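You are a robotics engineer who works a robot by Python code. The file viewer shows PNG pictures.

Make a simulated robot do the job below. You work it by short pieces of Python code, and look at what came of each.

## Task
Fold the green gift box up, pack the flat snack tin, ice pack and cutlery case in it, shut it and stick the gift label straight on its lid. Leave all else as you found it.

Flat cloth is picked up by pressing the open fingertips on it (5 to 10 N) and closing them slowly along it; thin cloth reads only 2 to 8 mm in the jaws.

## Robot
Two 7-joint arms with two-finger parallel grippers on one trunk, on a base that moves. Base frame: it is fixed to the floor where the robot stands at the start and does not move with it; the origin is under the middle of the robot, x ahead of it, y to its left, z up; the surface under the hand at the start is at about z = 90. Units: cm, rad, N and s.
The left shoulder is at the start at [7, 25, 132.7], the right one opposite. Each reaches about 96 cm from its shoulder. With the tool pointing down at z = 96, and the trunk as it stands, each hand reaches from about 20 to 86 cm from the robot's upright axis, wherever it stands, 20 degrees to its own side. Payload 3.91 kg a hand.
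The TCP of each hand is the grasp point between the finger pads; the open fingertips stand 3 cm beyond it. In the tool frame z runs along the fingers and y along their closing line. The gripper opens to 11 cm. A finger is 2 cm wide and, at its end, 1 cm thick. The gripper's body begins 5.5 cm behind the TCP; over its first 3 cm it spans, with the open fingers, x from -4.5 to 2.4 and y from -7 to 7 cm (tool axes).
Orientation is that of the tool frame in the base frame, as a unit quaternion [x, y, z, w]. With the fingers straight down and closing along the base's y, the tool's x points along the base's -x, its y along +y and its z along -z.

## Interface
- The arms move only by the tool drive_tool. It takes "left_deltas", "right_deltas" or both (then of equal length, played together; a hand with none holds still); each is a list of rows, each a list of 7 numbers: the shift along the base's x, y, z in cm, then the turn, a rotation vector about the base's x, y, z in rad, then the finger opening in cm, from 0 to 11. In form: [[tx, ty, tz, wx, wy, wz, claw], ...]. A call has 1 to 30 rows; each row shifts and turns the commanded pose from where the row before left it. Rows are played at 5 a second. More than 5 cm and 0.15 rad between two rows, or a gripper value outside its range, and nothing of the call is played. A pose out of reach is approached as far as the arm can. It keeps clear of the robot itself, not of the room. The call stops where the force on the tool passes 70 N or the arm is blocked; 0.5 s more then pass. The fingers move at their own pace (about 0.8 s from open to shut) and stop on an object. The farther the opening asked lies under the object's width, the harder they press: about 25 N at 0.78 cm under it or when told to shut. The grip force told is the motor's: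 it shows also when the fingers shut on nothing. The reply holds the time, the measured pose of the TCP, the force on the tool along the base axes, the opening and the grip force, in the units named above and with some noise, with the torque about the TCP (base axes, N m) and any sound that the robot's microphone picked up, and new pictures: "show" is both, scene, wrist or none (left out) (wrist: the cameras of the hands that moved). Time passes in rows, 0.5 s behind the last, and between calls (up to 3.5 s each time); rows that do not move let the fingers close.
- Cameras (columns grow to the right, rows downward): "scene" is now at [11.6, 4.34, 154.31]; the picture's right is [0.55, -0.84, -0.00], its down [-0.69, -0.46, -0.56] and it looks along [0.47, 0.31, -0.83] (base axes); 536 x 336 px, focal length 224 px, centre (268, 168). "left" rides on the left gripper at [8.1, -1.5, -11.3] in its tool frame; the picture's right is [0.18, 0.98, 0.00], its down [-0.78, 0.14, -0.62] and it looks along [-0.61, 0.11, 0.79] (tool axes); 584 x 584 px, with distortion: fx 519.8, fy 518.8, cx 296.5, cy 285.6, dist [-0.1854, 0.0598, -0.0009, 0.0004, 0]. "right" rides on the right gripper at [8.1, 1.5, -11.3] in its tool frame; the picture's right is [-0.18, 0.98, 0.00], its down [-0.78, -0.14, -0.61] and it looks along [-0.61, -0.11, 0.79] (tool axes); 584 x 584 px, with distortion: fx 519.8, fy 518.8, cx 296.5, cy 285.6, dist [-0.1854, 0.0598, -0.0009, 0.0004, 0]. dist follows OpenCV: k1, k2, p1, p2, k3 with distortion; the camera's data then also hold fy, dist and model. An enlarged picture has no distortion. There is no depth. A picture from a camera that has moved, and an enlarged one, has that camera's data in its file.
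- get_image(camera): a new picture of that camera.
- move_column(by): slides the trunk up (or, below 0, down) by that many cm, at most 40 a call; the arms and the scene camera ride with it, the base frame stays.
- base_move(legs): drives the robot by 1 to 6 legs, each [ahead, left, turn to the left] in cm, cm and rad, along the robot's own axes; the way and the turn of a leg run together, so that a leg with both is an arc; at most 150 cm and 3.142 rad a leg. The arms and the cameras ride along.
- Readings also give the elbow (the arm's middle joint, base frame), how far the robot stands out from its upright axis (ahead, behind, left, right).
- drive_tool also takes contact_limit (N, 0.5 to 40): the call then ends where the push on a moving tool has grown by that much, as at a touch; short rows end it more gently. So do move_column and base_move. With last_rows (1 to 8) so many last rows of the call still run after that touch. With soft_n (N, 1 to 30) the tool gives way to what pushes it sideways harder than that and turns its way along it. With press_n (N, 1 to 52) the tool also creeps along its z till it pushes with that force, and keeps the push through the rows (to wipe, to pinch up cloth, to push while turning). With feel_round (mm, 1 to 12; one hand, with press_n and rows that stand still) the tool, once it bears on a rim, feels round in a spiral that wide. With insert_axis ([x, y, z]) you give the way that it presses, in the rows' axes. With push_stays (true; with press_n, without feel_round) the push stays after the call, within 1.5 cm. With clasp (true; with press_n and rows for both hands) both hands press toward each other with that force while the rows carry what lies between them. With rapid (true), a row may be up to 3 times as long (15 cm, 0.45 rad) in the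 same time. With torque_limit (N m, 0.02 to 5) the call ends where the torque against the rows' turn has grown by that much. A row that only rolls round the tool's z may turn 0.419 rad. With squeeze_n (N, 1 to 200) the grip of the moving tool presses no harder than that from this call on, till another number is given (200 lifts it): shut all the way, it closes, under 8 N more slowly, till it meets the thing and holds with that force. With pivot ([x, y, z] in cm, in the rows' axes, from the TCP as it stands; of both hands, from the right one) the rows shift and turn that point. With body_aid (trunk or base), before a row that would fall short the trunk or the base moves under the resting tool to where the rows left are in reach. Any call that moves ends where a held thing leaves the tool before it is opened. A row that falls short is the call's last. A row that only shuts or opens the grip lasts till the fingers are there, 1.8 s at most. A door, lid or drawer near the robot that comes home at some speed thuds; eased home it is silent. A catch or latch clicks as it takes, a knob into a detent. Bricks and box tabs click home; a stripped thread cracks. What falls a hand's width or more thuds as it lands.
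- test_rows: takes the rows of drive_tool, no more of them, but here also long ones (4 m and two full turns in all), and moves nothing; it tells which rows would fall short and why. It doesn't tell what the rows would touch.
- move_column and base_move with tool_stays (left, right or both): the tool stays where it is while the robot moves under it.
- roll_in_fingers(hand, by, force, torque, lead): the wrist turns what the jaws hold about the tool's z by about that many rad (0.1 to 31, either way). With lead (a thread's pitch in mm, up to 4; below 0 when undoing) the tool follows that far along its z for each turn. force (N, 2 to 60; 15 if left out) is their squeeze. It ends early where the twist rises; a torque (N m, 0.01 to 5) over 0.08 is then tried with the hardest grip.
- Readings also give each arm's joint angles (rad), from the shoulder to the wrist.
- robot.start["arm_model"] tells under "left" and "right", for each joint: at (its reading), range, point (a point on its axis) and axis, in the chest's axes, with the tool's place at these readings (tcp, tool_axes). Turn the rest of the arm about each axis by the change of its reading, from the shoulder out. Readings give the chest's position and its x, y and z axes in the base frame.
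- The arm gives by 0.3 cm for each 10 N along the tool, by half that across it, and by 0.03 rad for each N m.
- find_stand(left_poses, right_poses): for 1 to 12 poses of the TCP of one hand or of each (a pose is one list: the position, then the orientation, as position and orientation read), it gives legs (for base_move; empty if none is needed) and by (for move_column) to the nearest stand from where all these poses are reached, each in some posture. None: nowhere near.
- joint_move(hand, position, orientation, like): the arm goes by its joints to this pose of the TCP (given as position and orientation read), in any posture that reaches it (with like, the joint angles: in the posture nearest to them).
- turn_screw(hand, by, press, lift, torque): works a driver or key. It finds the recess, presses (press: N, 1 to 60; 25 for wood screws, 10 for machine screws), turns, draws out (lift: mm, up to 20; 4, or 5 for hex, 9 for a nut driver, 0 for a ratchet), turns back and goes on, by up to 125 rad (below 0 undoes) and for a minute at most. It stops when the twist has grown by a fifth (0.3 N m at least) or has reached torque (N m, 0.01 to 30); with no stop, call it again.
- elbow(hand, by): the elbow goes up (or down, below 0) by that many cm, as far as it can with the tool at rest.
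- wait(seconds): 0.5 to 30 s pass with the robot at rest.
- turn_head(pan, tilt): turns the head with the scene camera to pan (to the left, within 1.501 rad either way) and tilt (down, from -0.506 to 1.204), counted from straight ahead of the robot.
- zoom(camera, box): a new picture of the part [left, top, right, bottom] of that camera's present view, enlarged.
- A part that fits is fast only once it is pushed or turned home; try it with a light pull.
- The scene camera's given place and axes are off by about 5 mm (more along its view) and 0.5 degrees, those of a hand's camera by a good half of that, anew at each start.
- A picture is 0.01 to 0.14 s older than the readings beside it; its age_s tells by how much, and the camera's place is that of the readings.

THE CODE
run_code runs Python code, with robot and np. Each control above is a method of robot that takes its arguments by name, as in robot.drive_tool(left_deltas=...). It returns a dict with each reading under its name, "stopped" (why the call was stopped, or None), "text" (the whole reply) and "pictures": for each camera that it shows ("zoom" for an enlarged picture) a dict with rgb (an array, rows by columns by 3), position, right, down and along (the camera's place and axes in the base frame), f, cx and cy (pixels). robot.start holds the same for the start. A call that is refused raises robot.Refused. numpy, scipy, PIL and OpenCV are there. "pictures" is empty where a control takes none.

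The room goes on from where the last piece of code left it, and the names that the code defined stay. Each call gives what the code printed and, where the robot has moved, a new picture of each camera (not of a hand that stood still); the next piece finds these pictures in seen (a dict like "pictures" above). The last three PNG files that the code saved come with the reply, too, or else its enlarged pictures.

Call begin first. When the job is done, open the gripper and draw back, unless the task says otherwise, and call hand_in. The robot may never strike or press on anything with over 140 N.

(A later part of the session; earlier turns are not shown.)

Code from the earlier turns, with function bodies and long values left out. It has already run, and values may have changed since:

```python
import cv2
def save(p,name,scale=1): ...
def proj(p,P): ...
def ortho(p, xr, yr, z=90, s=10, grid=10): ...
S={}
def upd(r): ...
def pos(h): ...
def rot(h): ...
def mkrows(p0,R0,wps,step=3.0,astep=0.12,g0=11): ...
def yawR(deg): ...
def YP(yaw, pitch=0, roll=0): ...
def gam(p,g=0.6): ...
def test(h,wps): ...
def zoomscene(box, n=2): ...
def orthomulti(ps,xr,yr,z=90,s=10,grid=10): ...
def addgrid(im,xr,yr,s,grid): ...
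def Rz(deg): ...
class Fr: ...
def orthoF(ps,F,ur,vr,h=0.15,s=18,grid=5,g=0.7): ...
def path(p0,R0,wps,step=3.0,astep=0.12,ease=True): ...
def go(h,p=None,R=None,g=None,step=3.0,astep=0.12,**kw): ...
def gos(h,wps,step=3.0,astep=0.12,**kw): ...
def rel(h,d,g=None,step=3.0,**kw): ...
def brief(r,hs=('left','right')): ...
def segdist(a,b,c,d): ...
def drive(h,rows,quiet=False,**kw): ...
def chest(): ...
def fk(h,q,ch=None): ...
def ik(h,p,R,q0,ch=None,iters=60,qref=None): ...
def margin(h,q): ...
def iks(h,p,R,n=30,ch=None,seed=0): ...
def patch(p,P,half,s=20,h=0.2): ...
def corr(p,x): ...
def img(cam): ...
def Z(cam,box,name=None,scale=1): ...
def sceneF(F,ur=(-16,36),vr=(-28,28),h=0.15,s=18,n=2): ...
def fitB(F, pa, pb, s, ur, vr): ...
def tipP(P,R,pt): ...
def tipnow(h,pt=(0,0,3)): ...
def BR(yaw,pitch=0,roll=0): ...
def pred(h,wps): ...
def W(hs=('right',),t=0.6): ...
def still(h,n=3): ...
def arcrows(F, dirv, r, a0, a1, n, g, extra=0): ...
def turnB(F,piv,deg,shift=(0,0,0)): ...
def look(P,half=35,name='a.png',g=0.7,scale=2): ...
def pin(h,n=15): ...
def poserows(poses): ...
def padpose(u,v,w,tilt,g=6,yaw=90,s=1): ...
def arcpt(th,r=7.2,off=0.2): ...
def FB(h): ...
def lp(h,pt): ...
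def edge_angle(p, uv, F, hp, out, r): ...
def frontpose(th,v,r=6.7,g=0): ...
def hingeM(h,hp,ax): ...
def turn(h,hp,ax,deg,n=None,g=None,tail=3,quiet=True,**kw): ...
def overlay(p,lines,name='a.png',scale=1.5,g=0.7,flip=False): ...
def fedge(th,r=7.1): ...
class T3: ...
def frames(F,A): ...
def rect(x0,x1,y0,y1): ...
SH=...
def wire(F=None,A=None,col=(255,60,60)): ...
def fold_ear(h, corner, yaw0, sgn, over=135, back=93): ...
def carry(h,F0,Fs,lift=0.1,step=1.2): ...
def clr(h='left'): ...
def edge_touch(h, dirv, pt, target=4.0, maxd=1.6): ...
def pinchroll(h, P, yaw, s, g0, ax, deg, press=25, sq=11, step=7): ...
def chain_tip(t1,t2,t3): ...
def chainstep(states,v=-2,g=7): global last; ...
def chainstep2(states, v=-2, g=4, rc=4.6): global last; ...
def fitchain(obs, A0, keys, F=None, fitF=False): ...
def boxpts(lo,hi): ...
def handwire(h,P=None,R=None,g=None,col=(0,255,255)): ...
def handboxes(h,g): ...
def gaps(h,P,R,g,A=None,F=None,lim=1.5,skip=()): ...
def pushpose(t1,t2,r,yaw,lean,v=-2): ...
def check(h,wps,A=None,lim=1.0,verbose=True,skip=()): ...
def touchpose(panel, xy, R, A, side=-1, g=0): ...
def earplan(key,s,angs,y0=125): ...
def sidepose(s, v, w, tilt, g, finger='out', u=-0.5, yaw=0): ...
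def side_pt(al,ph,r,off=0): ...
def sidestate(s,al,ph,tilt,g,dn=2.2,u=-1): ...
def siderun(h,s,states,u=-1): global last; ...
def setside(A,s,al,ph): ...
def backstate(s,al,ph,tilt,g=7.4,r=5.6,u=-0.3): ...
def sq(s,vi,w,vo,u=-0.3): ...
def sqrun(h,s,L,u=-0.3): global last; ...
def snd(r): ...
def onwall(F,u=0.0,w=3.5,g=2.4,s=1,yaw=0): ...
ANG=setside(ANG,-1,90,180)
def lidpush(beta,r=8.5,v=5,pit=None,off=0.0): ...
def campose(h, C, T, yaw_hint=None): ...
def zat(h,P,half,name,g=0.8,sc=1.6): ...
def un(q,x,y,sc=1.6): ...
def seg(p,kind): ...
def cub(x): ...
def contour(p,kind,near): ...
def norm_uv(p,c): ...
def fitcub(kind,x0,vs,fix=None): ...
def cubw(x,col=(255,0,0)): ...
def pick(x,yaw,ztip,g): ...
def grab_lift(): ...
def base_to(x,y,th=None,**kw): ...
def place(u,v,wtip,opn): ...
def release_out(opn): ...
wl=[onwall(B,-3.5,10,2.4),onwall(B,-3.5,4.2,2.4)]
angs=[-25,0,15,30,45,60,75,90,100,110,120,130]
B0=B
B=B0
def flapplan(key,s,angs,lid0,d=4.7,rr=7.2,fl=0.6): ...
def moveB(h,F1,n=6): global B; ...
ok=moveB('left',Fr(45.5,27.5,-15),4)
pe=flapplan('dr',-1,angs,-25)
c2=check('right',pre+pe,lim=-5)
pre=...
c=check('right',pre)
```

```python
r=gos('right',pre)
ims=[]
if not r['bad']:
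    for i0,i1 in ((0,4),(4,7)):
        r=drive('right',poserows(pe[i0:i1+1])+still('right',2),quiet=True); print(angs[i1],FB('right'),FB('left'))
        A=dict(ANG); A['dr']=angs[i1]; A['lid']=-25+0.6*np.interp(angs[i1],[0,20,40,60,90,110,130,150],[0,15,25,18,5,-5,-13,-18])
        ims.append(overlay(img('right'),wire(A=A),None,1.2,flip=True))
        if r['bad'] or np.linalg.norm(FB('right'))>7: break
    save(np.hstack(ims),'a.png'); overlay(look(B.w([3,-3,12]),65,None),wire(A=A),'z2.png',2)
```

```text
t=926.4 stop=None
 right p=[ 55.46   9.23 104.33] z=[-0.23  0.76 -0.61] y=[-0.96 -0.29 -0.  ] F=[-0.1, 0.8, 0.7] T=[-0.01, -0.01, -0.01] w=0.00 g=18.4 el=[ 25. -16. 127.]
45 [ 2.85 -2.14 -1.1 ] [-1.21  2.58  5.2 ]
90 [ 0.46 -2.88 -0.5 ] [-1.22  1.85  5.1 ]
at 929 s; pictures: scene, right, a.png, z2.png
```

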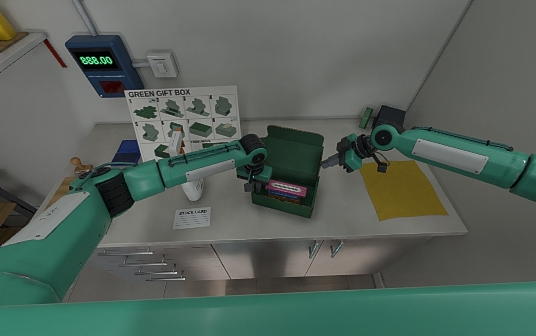

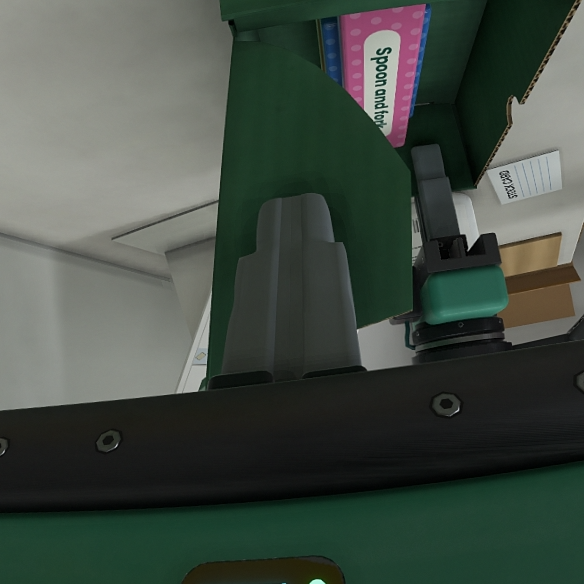

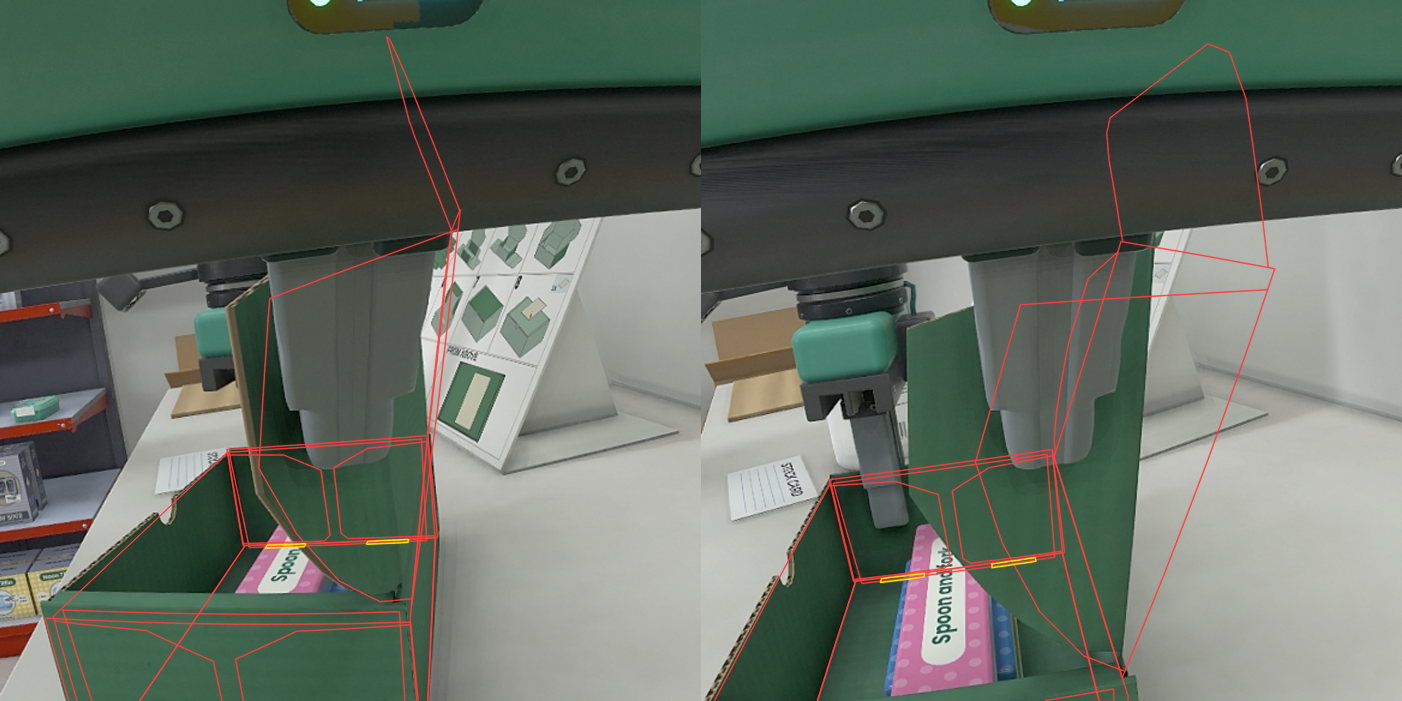

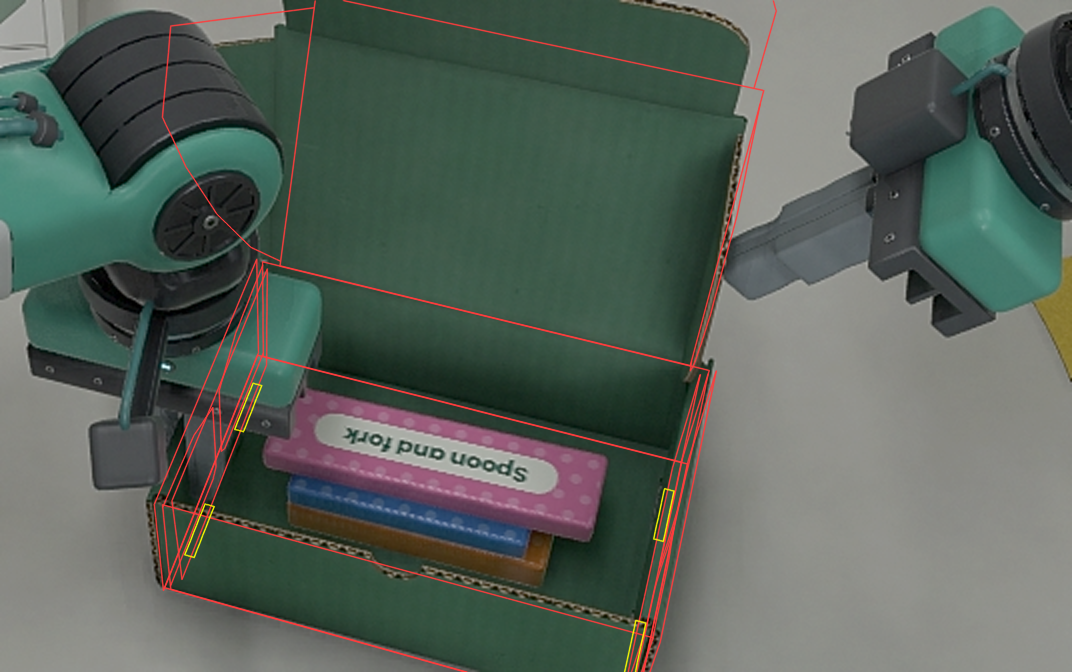

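```python
from scipy.optimize import minimize
from scipy.ndimage import map_coordinates
def edt(p):
    g=cv2.GaussianBlur(gam(p,0.7),(0,0),0.9); e=np.zeros(g.shape[:2],np.uint8)
    for c in range(3): e|=cv2.Canny(g[...,c],18,45)
    return cv2.distanceTransform(255-e,cv2.DIST_L2,5)
def outline(A,keys,F=None):
    f=frames(F or B,A); out=[]
    for k in keys:
        s=np.array([[x,y,0] for x,y in SH[k]],float)
        if k=='lid': s=np.array([[13.4,-9.6,0],[13.4,9.6,0]],float)
        out.append(f[k](np.concatenate([np.linspace(a,b,max(2,int(np.linalg.norm(b-a)*2))) for a,b in zip(s[:-1],s[1:])])))
    return np.concatenate(out)
def fitang(pics,A0,var,keys,rng=12):
    D=[edt(p) for p in pics]
    def cost(x):
        A=dict(A0); A.update(zip(var,x)); P=outline(A,keys); t=0
        for p,d in zip(pics,D):
            uv=proj(p,P); sc=p['f']/np.linalg.norm(P.mean(0)-p['position'])
            v=map_coordinates(d,[uv[:,1],uv[:,0]],order=1,cval=99)/sc; t+=np.minimum(v,0.5).mean()
        return t
    x0=np.array([A0[k] for k in var],float); rs=np.random.RandomState(0)
    X=x0+rs.uniform(-rng,rng,(400,len(var))); cs=[cost(x) for x in X]; best=None
    for i in np.argsort(cs)[:5]:
        s=minimize(cost,X[i],method='Nelder-Mead',options=dict(xatol=0.2,fatol=1e-4,initial_simplex=np.vstack([X[i],X[i]+2*np.eye(len(var))])))
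        if best is None or s.fun<best.fun: best=s
    A=dict(A0); A.update(zip(var,np.round(best.x,1))); print({k:A[k] for k in var},round(best.fun/len(pics),3)); return A
rel('right',B.d([-1.2,-5.5,0.5]),step=0.8,quiet=True)
A=dict(ANG); A.update(lid=-8,dr=57,tuck=27)
pics=[look(B.w([5,-3,15]),60,None),img('right')]
A=fitang(pics,A,['lid','dr','tuck'],['lid','dr','tuck'])
overlay(pics[0],wire(A=A),'z2.png',2); overlay(pics[1],wire(A=A),'a.png',1.4,flip=True);
```

```text
{'lid': np.float64(-5.6), 'dr': np.float64(53.5), 'tuck': np.float64(22.0)} 0.183
at 931 s; pictures: scene, right, z2.png, a.png
```

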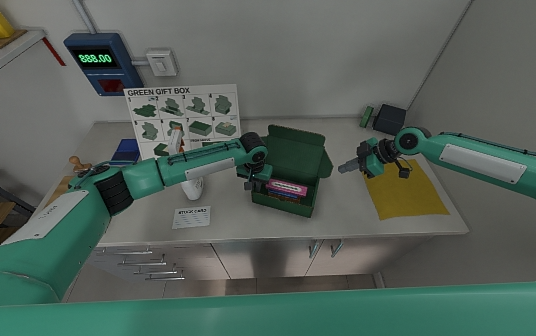

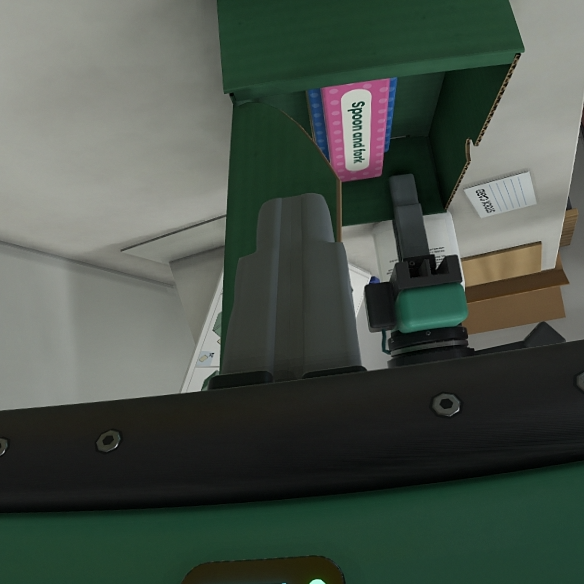

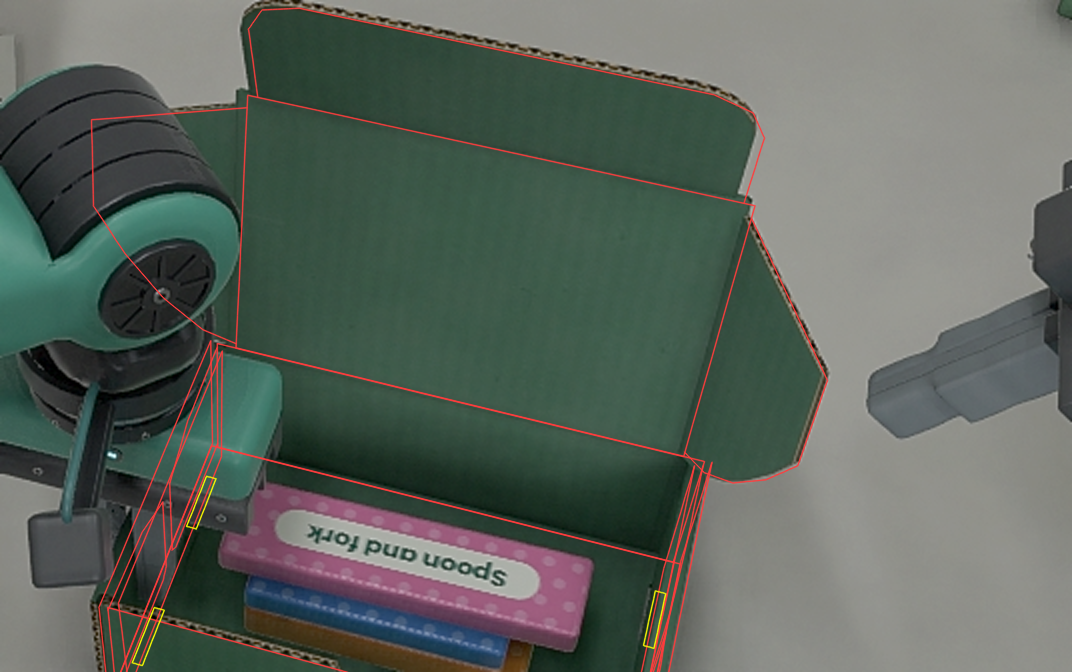

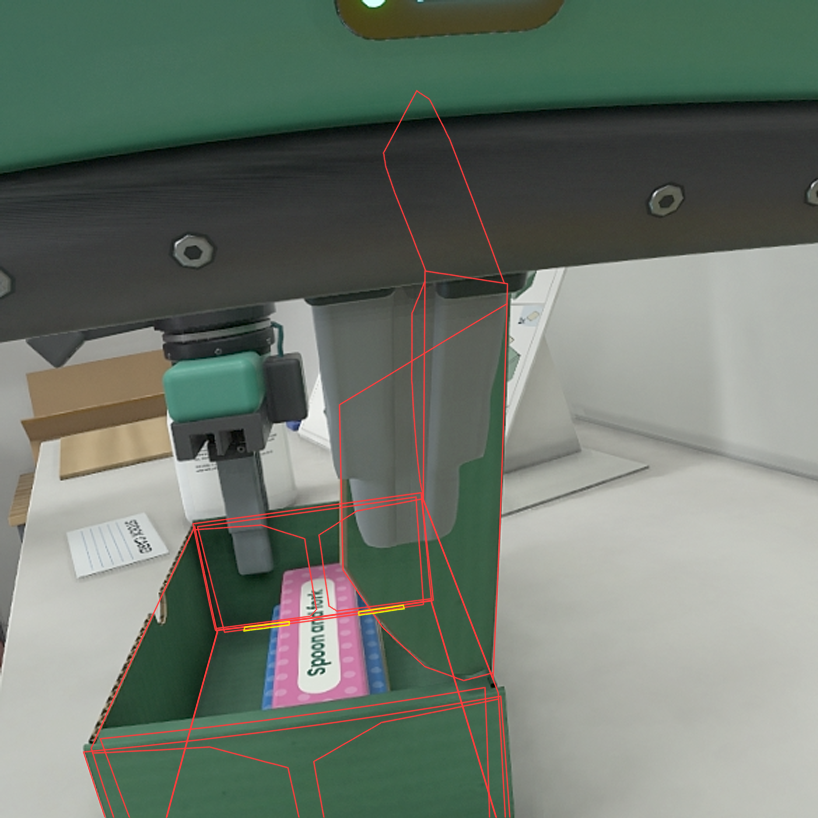

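```python
B=turnB(B,[0,0,0],0,[0.05,0.22,0]); ANG.update(lid=-5,dr=54,tuck=22)
angs=[40,54,70,85,100,110,120]
pe=flapplan('dr',-1,angs,-6,d=4.6,rr=7.6,fl=0.3)
r=gos('right',[pe[0]],quiet=True)
r=drive('right',poserows(pe)+still('right',2),quiet=True); print(FB('right'),FB('left'))
A=dict(ANG); A.update(lid=-9,dr=120)
pics=[look(B.w([5,-3,15]),60,None),img('right')]
A=fitang(pics,A,['lid','dr','tuck'],['lid','dr','tuck'])
overlay(pics[0],wire(A=A),'z2.png',2); overlay(pics[1],wire(A=A),'a.png',1.4,flip=True);
```

```text
[ 1.26 -2.77 -1.4 ] [-1.25  2.36  4.5 ]
{'lid': np.float64(-8.2), 'dr': np.float64(120.3), 'tuck': np.float64(21.1)} 0.247
at 934 s; pictures: scene, right, z2.png, a.png
```

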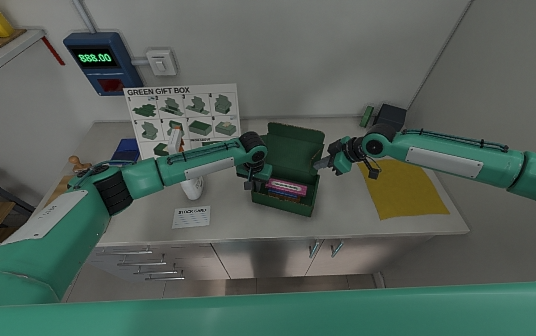

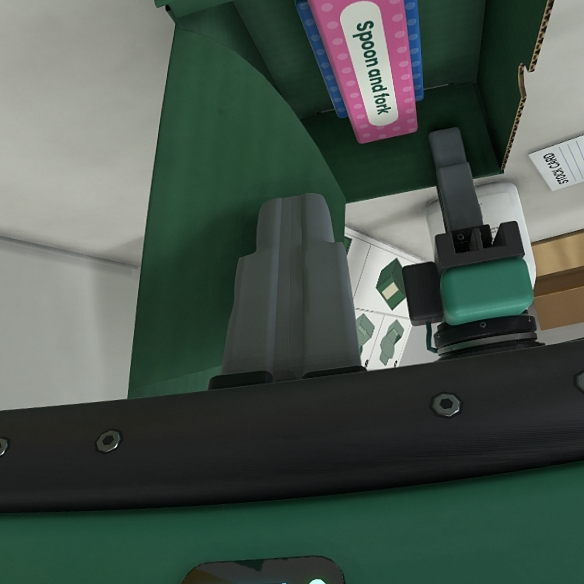

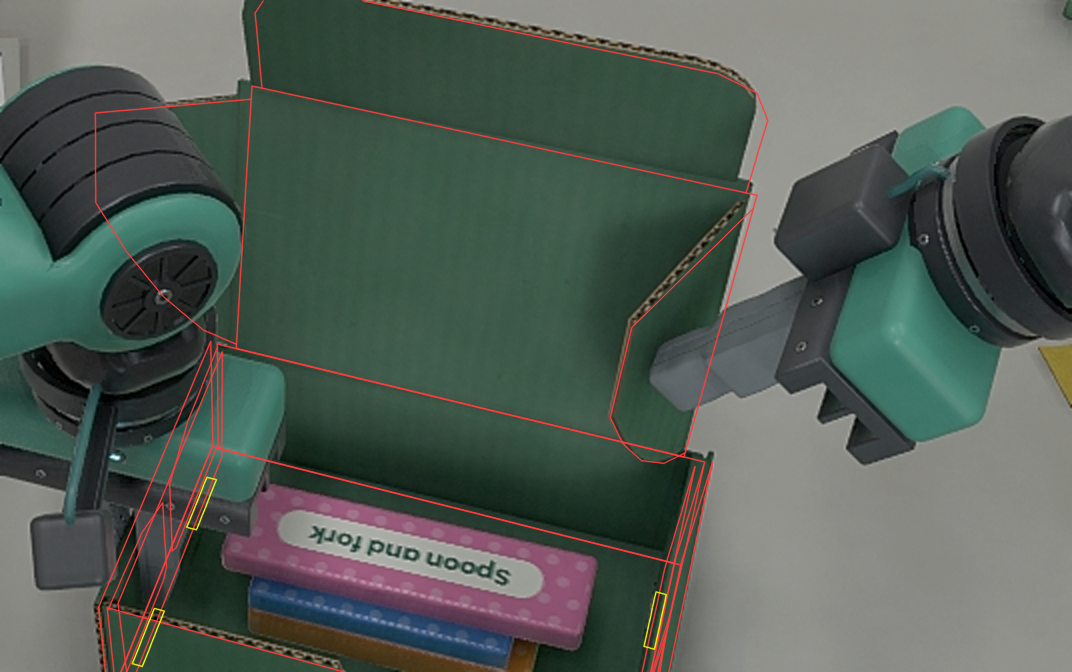

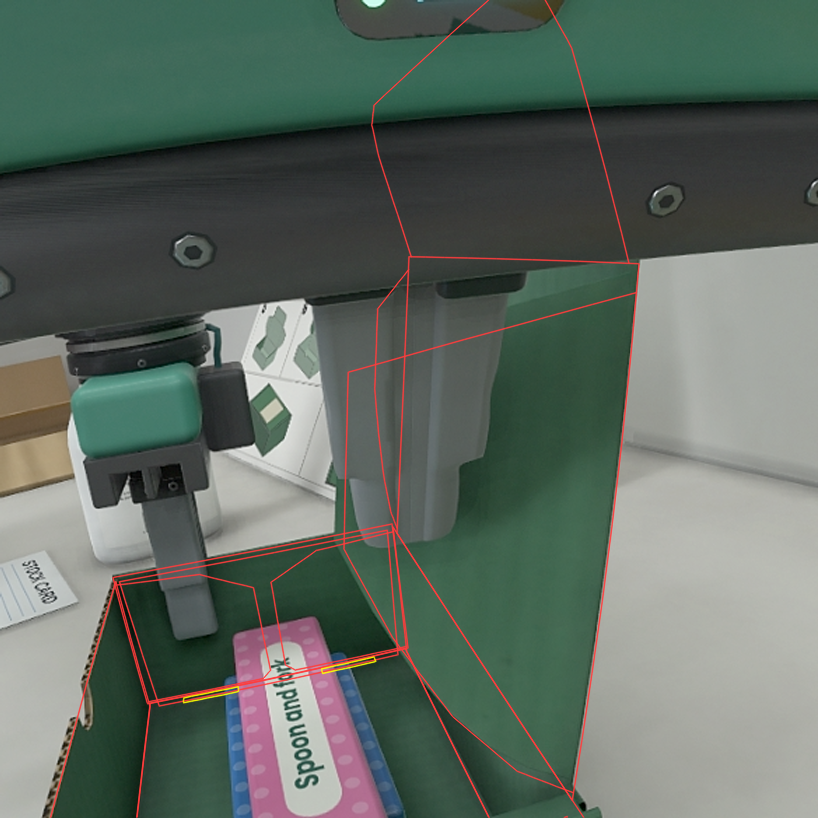

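```python
pe2=flapplan('dr',-1,[120,126,131],-6,d=4.6,rr=7.6,fl=0.3)
r=drive('right',poserows(pe2)+still('right',2),quiet=True); print(FB('right'))
r=drive('right',poserows([pe2[-1],pe2[0],pe[4],pe[3],pe[2]])+still('right',3),quiet=True); print(FB('right'))
A=dict(ANG); A.update(lid=-6,dr=90)
pics=[look(B.w([5,-3,15]),60,None),img('right')]
A=fitang(pics,A,['lid','dr','tuck'],['lid','dr','tuck'])
overlay(pics[0],wire(A=A),'z2.png',2); look(B.w([4,-9.6,15]),22,'a.png');
```

```text
[ 0.22 -3.15 -0.3 ]
[-0.42  0.41 -0.4 ]
{'lid': np.float64(-8.5), 'dr': np.float64(85.7), 'tuck': np.float64(22.2)} 0.236
at 937 s; pictures: scene, right, z2.png, a.png
```

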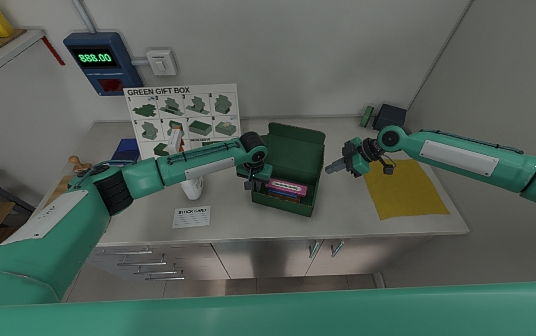

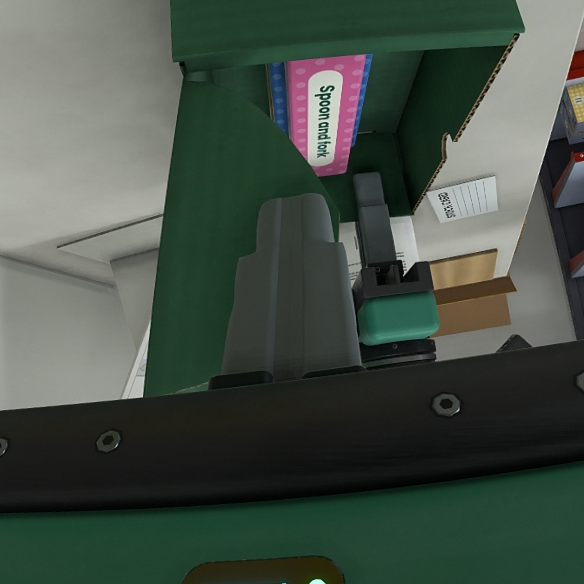

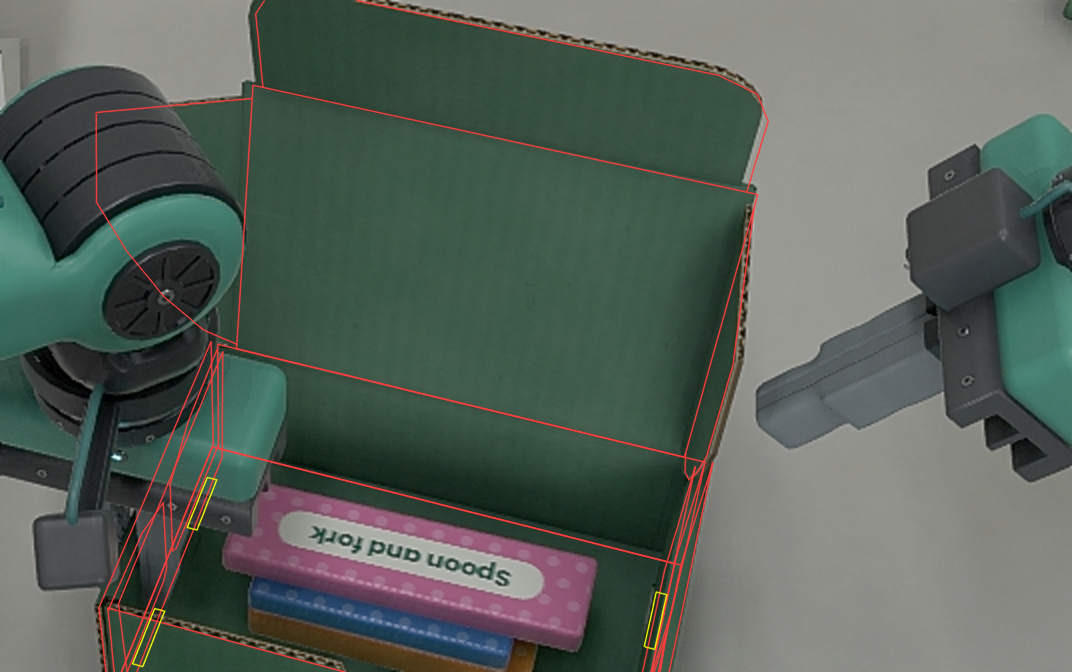

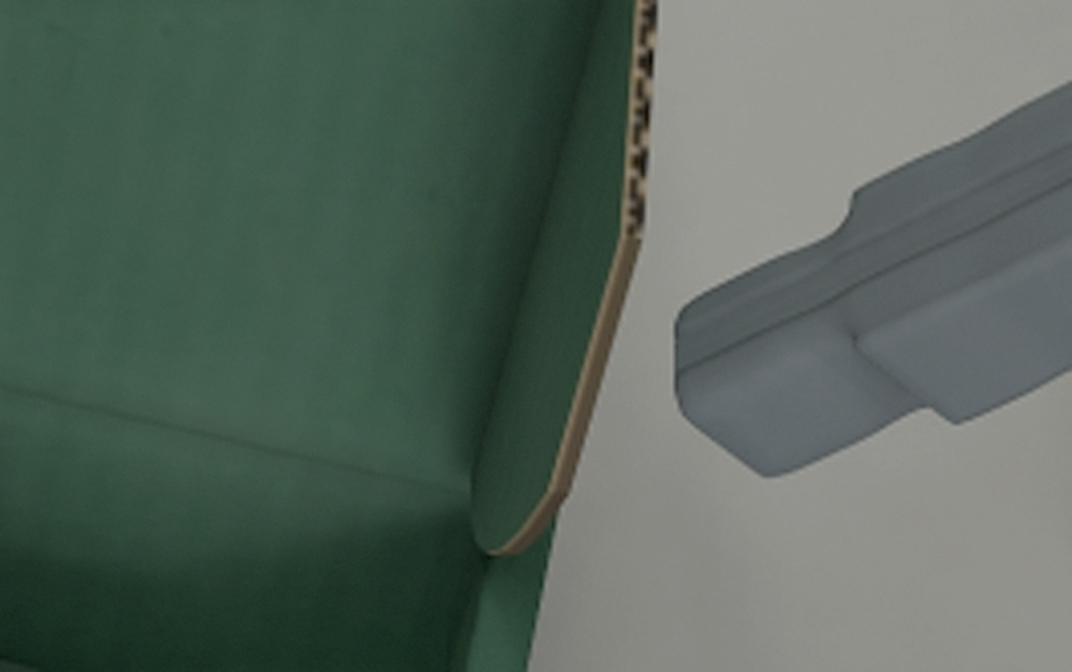

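```python
pe2=flapplan('dr',-1,[70,85,100,110,120,128,134,139],-6,d=4.6,rr=7.6,fl=0.3)
r=drive('right',poserows(pe2)+still('right',2),quiet=True); print(FB('right'))
r=drive('right',poserows(pe2[::-1])+still('right',3),quiet=True); print(FB('right'))
A=dict(ANG); A.update(lid=-8,dr=92)
pics=[look(B.w([5,-3,15]),60,None),img('right')]
A=fitang(pics,A,['lid','dr','tuck'],['lid','dr','tuck'])
overlay(pics[0],wire(A=A),'z2.png',2); look(B.w([4,-9.6,15]),22,'a.png');
```

```text
[ 0.04 -2.47 -0.7 ]
[0.06 0.53 0.6 ]
{'lid': np.float64(-9.7), 'dr': np.float64(91.2), 'tuck': np.float64(21.7)} 0.237
at 941 s; pictures: scene, z2.png, a.png
```

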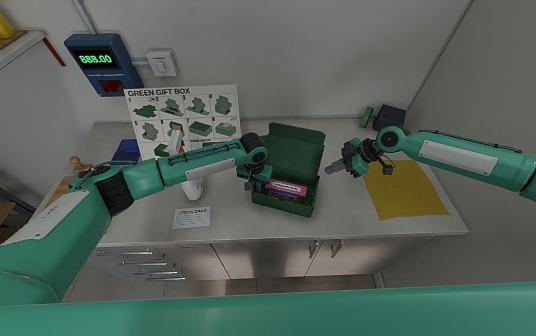

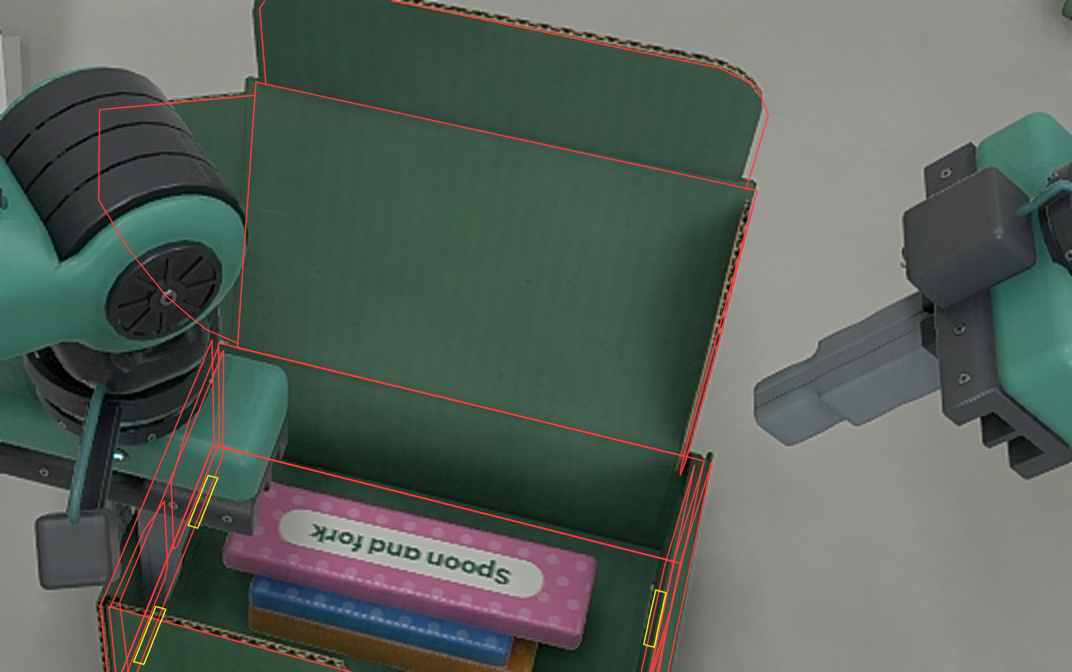

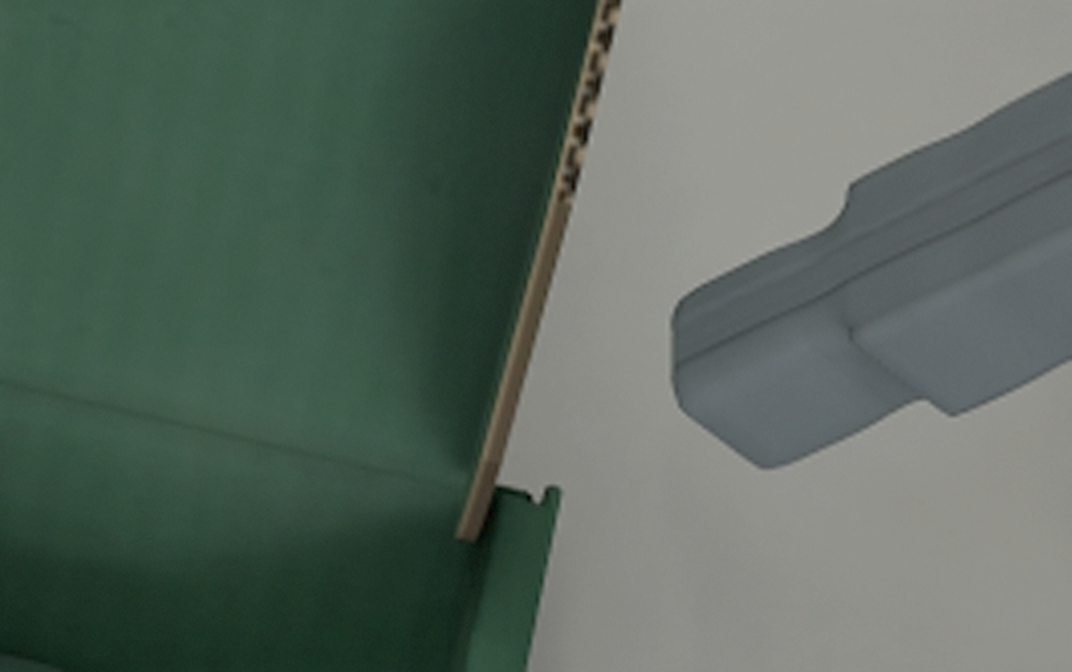

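```python
ANG.update(lid=-9.7,dr=91,tuck=21.7)
def tuckpose(A,v=-3.5,a=2.7,g=3.0,back=0):
    f=frames(B,A)['tuck']; ang=A['back']-90+A['lid']+A['tuck']; R=BR(90,0,-ang)
    return (tipP(f([a+back,v,0]),R,(0,0,3)),R,g)
print(B.l(frames(B,ANG)['tuck']([0,-3.5,0])))
pre=[(pos('right')+B.d([-2,-3,9]),BR(95,20),3),(tuckpose(ANG,back=6.5)[0]+B.d([0,-9,1]),BR(90,5,-8),3),tuckpose(ANG,back=6),tuckpose(ANG)]
c=check('right',pre)
arc=[]
for t in (40,60,80,95,106):
    A=dict(ANG); A['tuck']=t; A['lid']=-13; arc.append(tuckpose(A,g=0.3)); print(t,{k:v for k,v in gaps('right',*arc[-1],A=A).items() if 'tuck' not in k})
pred('right',pre+arc); test('right',pre+arc)
```

```text
[ 9.47 -3.5  20.62]
check right ikerr 0.0 elbow y -24 bottle 41 {}
40 {}
60 {}
80 {}
95 {}
106 {}
 pred right err 0.00 q [ 1.42  1.07 -1.57  1.98  1.6  -1.16 -0.44] elbow [ 20. -25. 138.] wrist [ 42.   4. 134.] bottle 61.5
 pred right err 0.00 q [ 1.61  0.83 -1.59  1.83  1.48 -1.46 -0.21] elbow [ 27. -19. 142.] wrist [ 46.  13. 142.] bottle 56.2
 pred right err 0.00 q [ 1.61  0.57 -1.63  1.69  1.4  -1.51 -0.1 ] elbow [ 33. -10. 142.] wrist [ 48.  23. 141.] bottle 46.2
 pred right err 0.00 q [ 1.53  0.56 -1.68  1.64  1.33 -1.42 -0.12] elbow [ 33. -10. 139.] wrist [ 49.  23. 135.] bottle 43.7
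 pred right err 0.00 q [ 1.54  0.57 -1.76  1.79  1.04 -1.4   0.08] elbow [ 33. -10. 140.] wrist [ 44.  24. 133.] bottle 41.8
 pred right err 0.00 q [ 1.53  0.53 -1.89  1.93  0.62 -1.5   0.35] elbow [ 33.  -9. 139.] wrist [ 37.  26. 128.] bottle 39.7
 pred right err 0.00 q [ 1.47  0.45 -2.04  1.95  0.23 -1.7   0.54] elbow [ 34.  -6. 137.] wrist [ 33.  28. 120.] bottle 38.8
 pred right err 0.00 q [ 1.42  0.37 -2.16  1.89 -0.01 -1.85  0.64] elbow [ 35.  -3. 134.] wrist [ 31.  28. 114.] bottle 38.9
 pred right err 0.00 q [ 1.38  0.31 -2.25  1.8  -0.16 -1.96  0.69] elbow [ 35.  -1. 132.] wrist [ 31.  28. 110.] bottle 39.0
every row is in reach
at 941 s; pictures: scene
```

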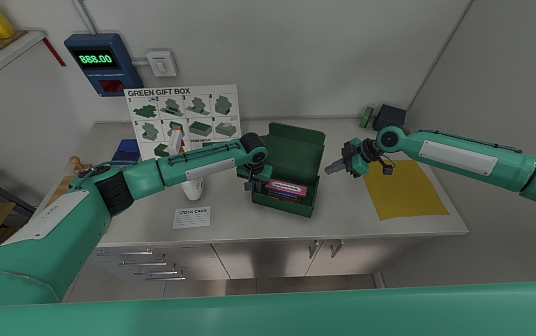

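```python
r=gos('right',pre[:3]); 
overlay(img('right'),wire(),'a.png',1.4,flip=True);
if not r['bad']:
    r=gos('right',pre[3:],step=1.0); overlay(img('right'),wire(),'b.png',1.4,flip=True);
```

```text
t=943.9 stop=None
 right p=[ 51.71  22.21 122.11] z=[ 0.18 -0.05 -0.98] y=[-0.95  0.25 -0.19] F=[-0.1, 0.7, 0.1] T=[0.01, -0.03, -0.02] w=3.00 g=0.0 el=[ 32. -11. 142.]
t=946.0 stop=None
 right p=[ 52.9   22.39 116.21] z=[ 0.18 -0.05 -0.98] y=[-0.95  0.25 -0.19] F=[0.0, -0.1, -0.4] T=[-0.01, 0.0, 0.02] w=3.00 g=0.0 el=[ 33. -10. 139.]
at 946 s; pictures: scene, right, a.png, b.png
```

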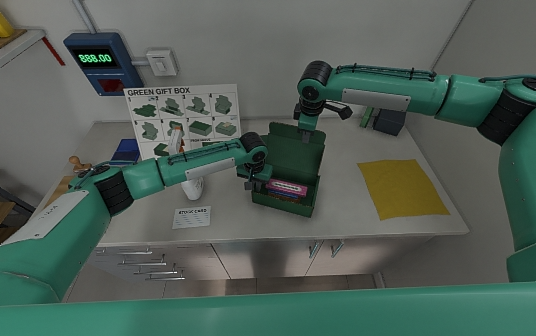

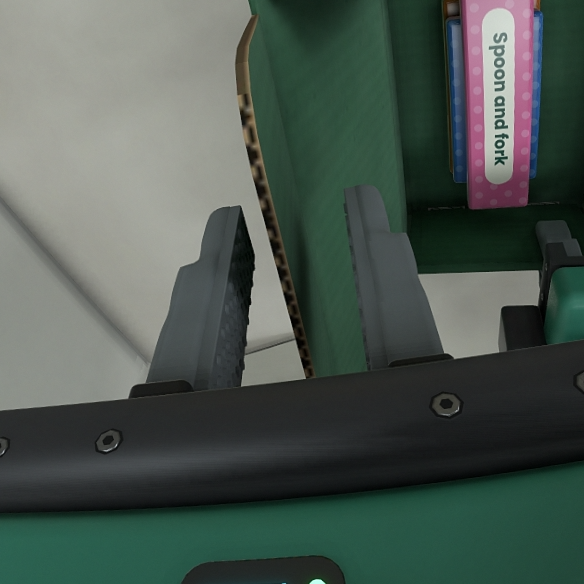

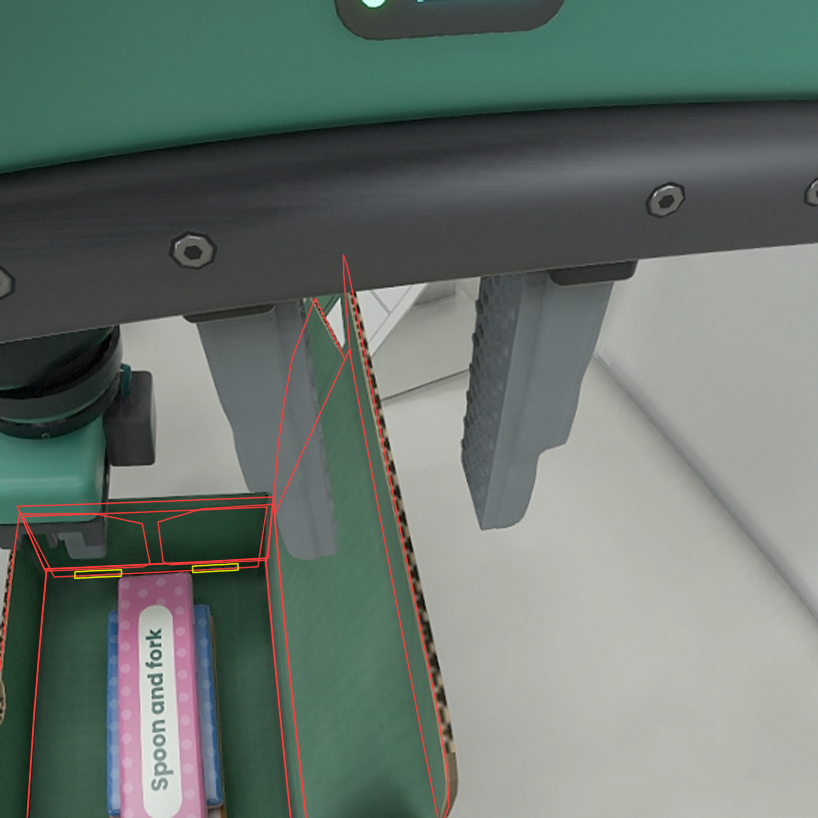

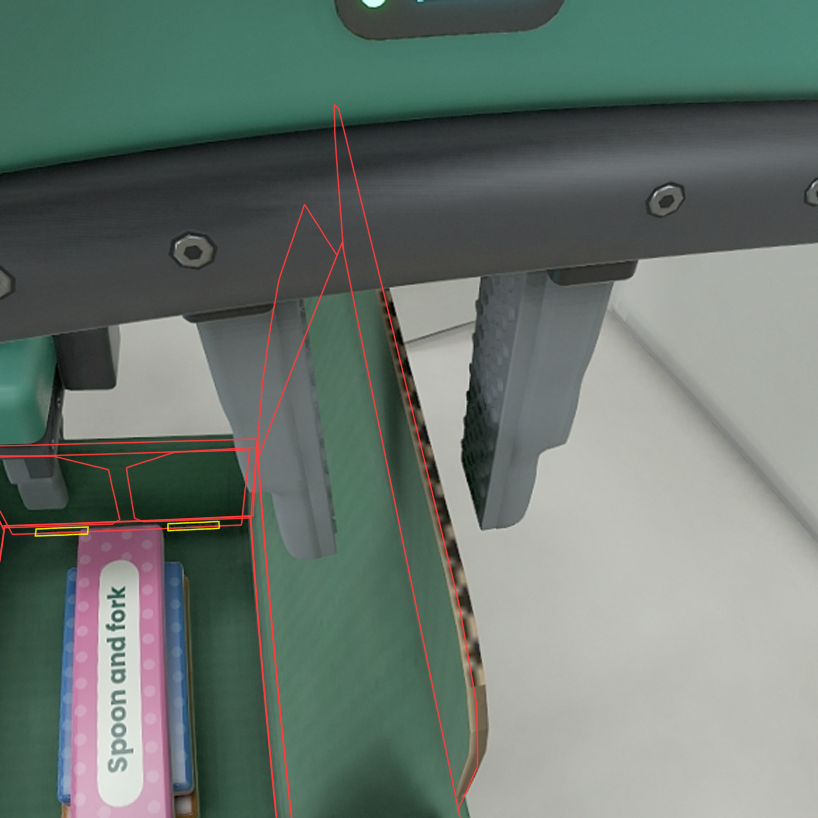

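```python
r=drive('right',[[0]*6+[1.0]]*2+[[0]*7]*4,squeeze_n=14); print(FB('right'))
Cw=frames(B,ANG)['lid']([13.55,-3.5,0]); Ct=rot('right').inv().apply(Cw-pos('right')); print(Ct)
ldir=B.d([np.sin(np.radians(10.7)),0,np.cos(np.radians(10.7))])
th=21.7
for d in (12,12,12,12,12,12,11):
    piv=rot('right').apply(Ct); fl=np.array(S['right_wrist_force'])@ldir
    sh=ldir*np.clip(0.035*(fl-1),-0.3,0.3)+B.d([0.1,0,-0.02])
    rows=[list(sh/4)+list(B.d([0,-1,0])*np.radians(d/4))+[0]]*4+[[0]*7]*2
    r=drive('right',rows,pivot=[float(x) for x in piv],quiet=True); th+=d
    z=B.R.inv().apply(rot('right').apply([0,0,1]))
    print(round(th),'dir %.1f'%np.degrees(np.arctan2(z[0],-z[2])),B.l(pos('right')+rot('right').apply(Ct)),FB('right'),FB('left'),S['right_grip_width'],S['right_elbow'])
    if r['bad'] or np.linalg.norm(FB('right'))>14: break
A=dict(ANG); A.update(lid=-12,tuck=th+2.5)
overlay(img('right'),wire(A=A),'a.png',1.4,flip=True);
```

```text
t=948.2 stop=None
 right p=[ 52.91  22.28 116.22] z=[ 0.18 -0.05 -0.98] y=[-0.95  0.25 -0.19] F=[0.1, -2.1, 2.4] T=[0.24, -0.11, 0.1] w=0.25 g=15.4 el=[ 33. -10. 140.]
[ 0.64 -2.    2.4 ]
[0.14 0.03 5.55]
34 dir 22.7 [ 9.5  -3.33 20.89] [-0.19 -0.46  0.2 ] [ 1.04 -0.03  5.8 ] 0.25 [32.57, -10.01, 139.85]
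46 dir 34.7 [ 9.62 -3.4  20.78] [-0.83  1.54  1.2 ] [1.64 0.44 5.1 ] 0.25 [32.7, -9.71, 139.78]
58 dir 46.8 [ 9.59 -3.59 20.77] [-1.72  1.4   1.  ] [ 1.44 -0.34  4.5 ] 0.25 [33.23, -8.61, 138.72]
70 dir 58.9 [ 9.72 -3.4  20.85] [-0.28  1.06  3.1 ] [3.37 0.18 4.1 ] 0.25 [33.66, -7.06, 137.33]
82 dir 71.1 [ 9.76 -3.5  20.68] [-0.73 -1.13  0.2 ] [1.94 0.11 4.2 ] 0.25 [34.25, -4.69, 136.04]
94 dir 83.0 [ 9.98 -3.5  20.68] [-0.62  3.46  0.5 ] [ 2.01 -1.32  5.8 ] 0.25 [34.64, -2.77, 134.23]
105 dir 93.9 [10.18 -3.34 20.61] [-1.46  0.02  0.3 ] [2.34 0.52 4.8 ] 0.25 [33.51, -2.47, 130.24]
at 958 s; pictures: scene, right, a.png
```

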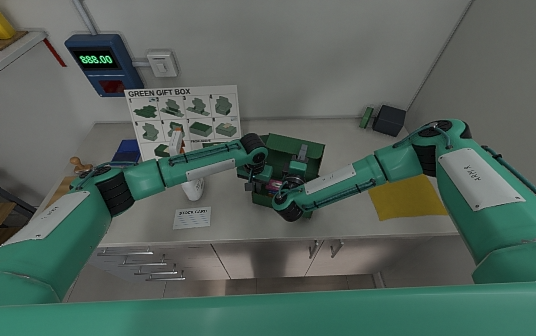

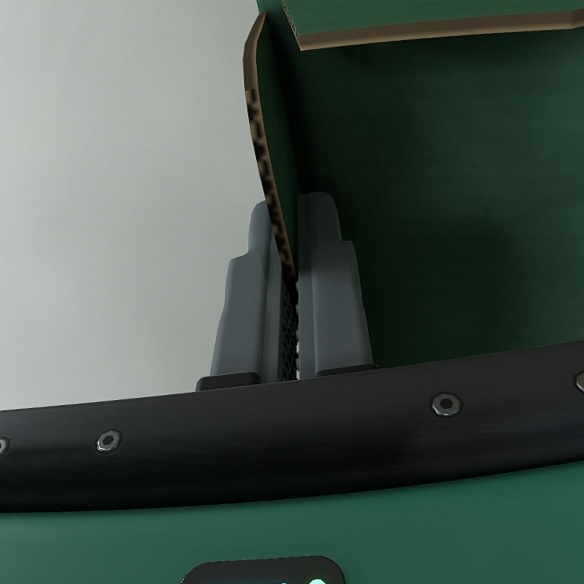

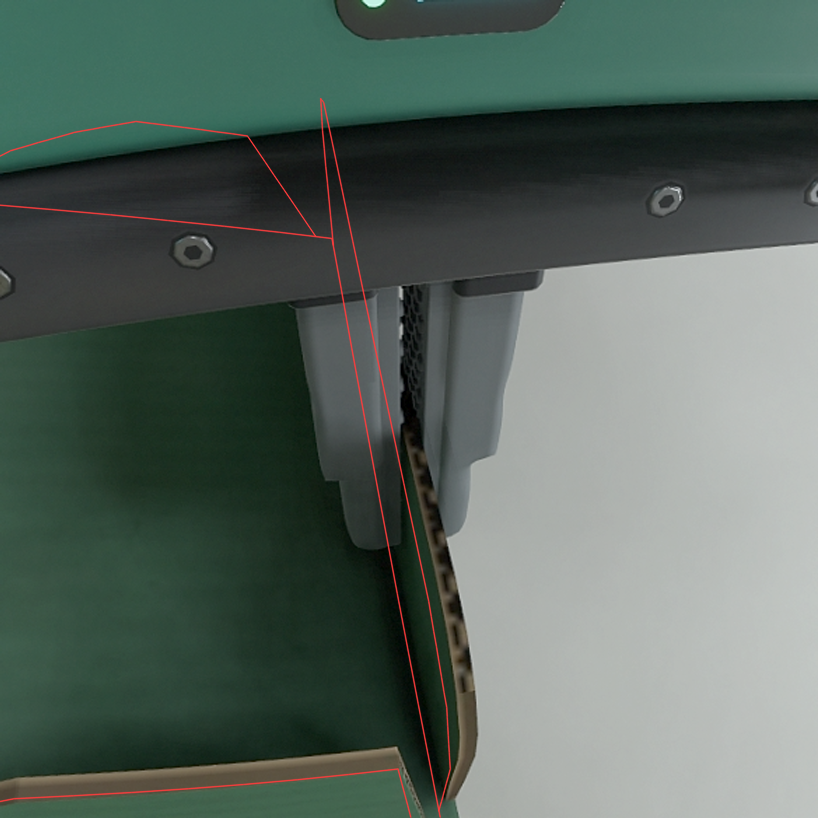

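```python
for d in (-14,-14,-13):
    piv=rot('right').apply(Ct); fl=np.array(S['right_wrist_force'])@ldir
    sh=ldir*np.clip(0.035*(fl-1),-0.3,0.3)
    rows=[list(sh/4)+list(B.d([0,-1,0])*np.radians(d/4))+[0]]*4+[[0]*7]*2
    r=drive('right',rows,pivot=[float(x) for x in piv],quiet=True); print(FB('right'),B.R.inv().apply(S['right_wrist_torque']))
drive('right',[[0]*6+[2.5]]*3,squeeze_n=200,quiet=True)
rel('right',rot('right').apply([0,0,-7]),step=1.5,quiet=True)
A=dict(ANG); A.update(lid=-12,tuck=66)
pics=[look(B.w([5,-3,15]),60,None),img('right')]
A=fitang(pics,A,['lid','dr','tuck'],['lid','dr','tuck'])
overlay(pics[0],wire(A=A),'z2.png',2); overlay(pics[1],wire(A=A),'a.png',1.4,flip=True);
```

```text
[ 0.32 -1.98  1.6 ] [ 0.04 -0.01 -0.01]
[-0.26  0.97  0.5 ] [ 0.03  0.17 -0.02]
[-0.01 -1.14 -0.3 ] [-0.03 -0.03  0.  ]
{'lid': np.float64(-11.1), 'dr': np.float64(95.5), 'tuck': np.float64(59.7)} 0.219
at 965 s; pictures: scene, right, z2.png, a.png
```

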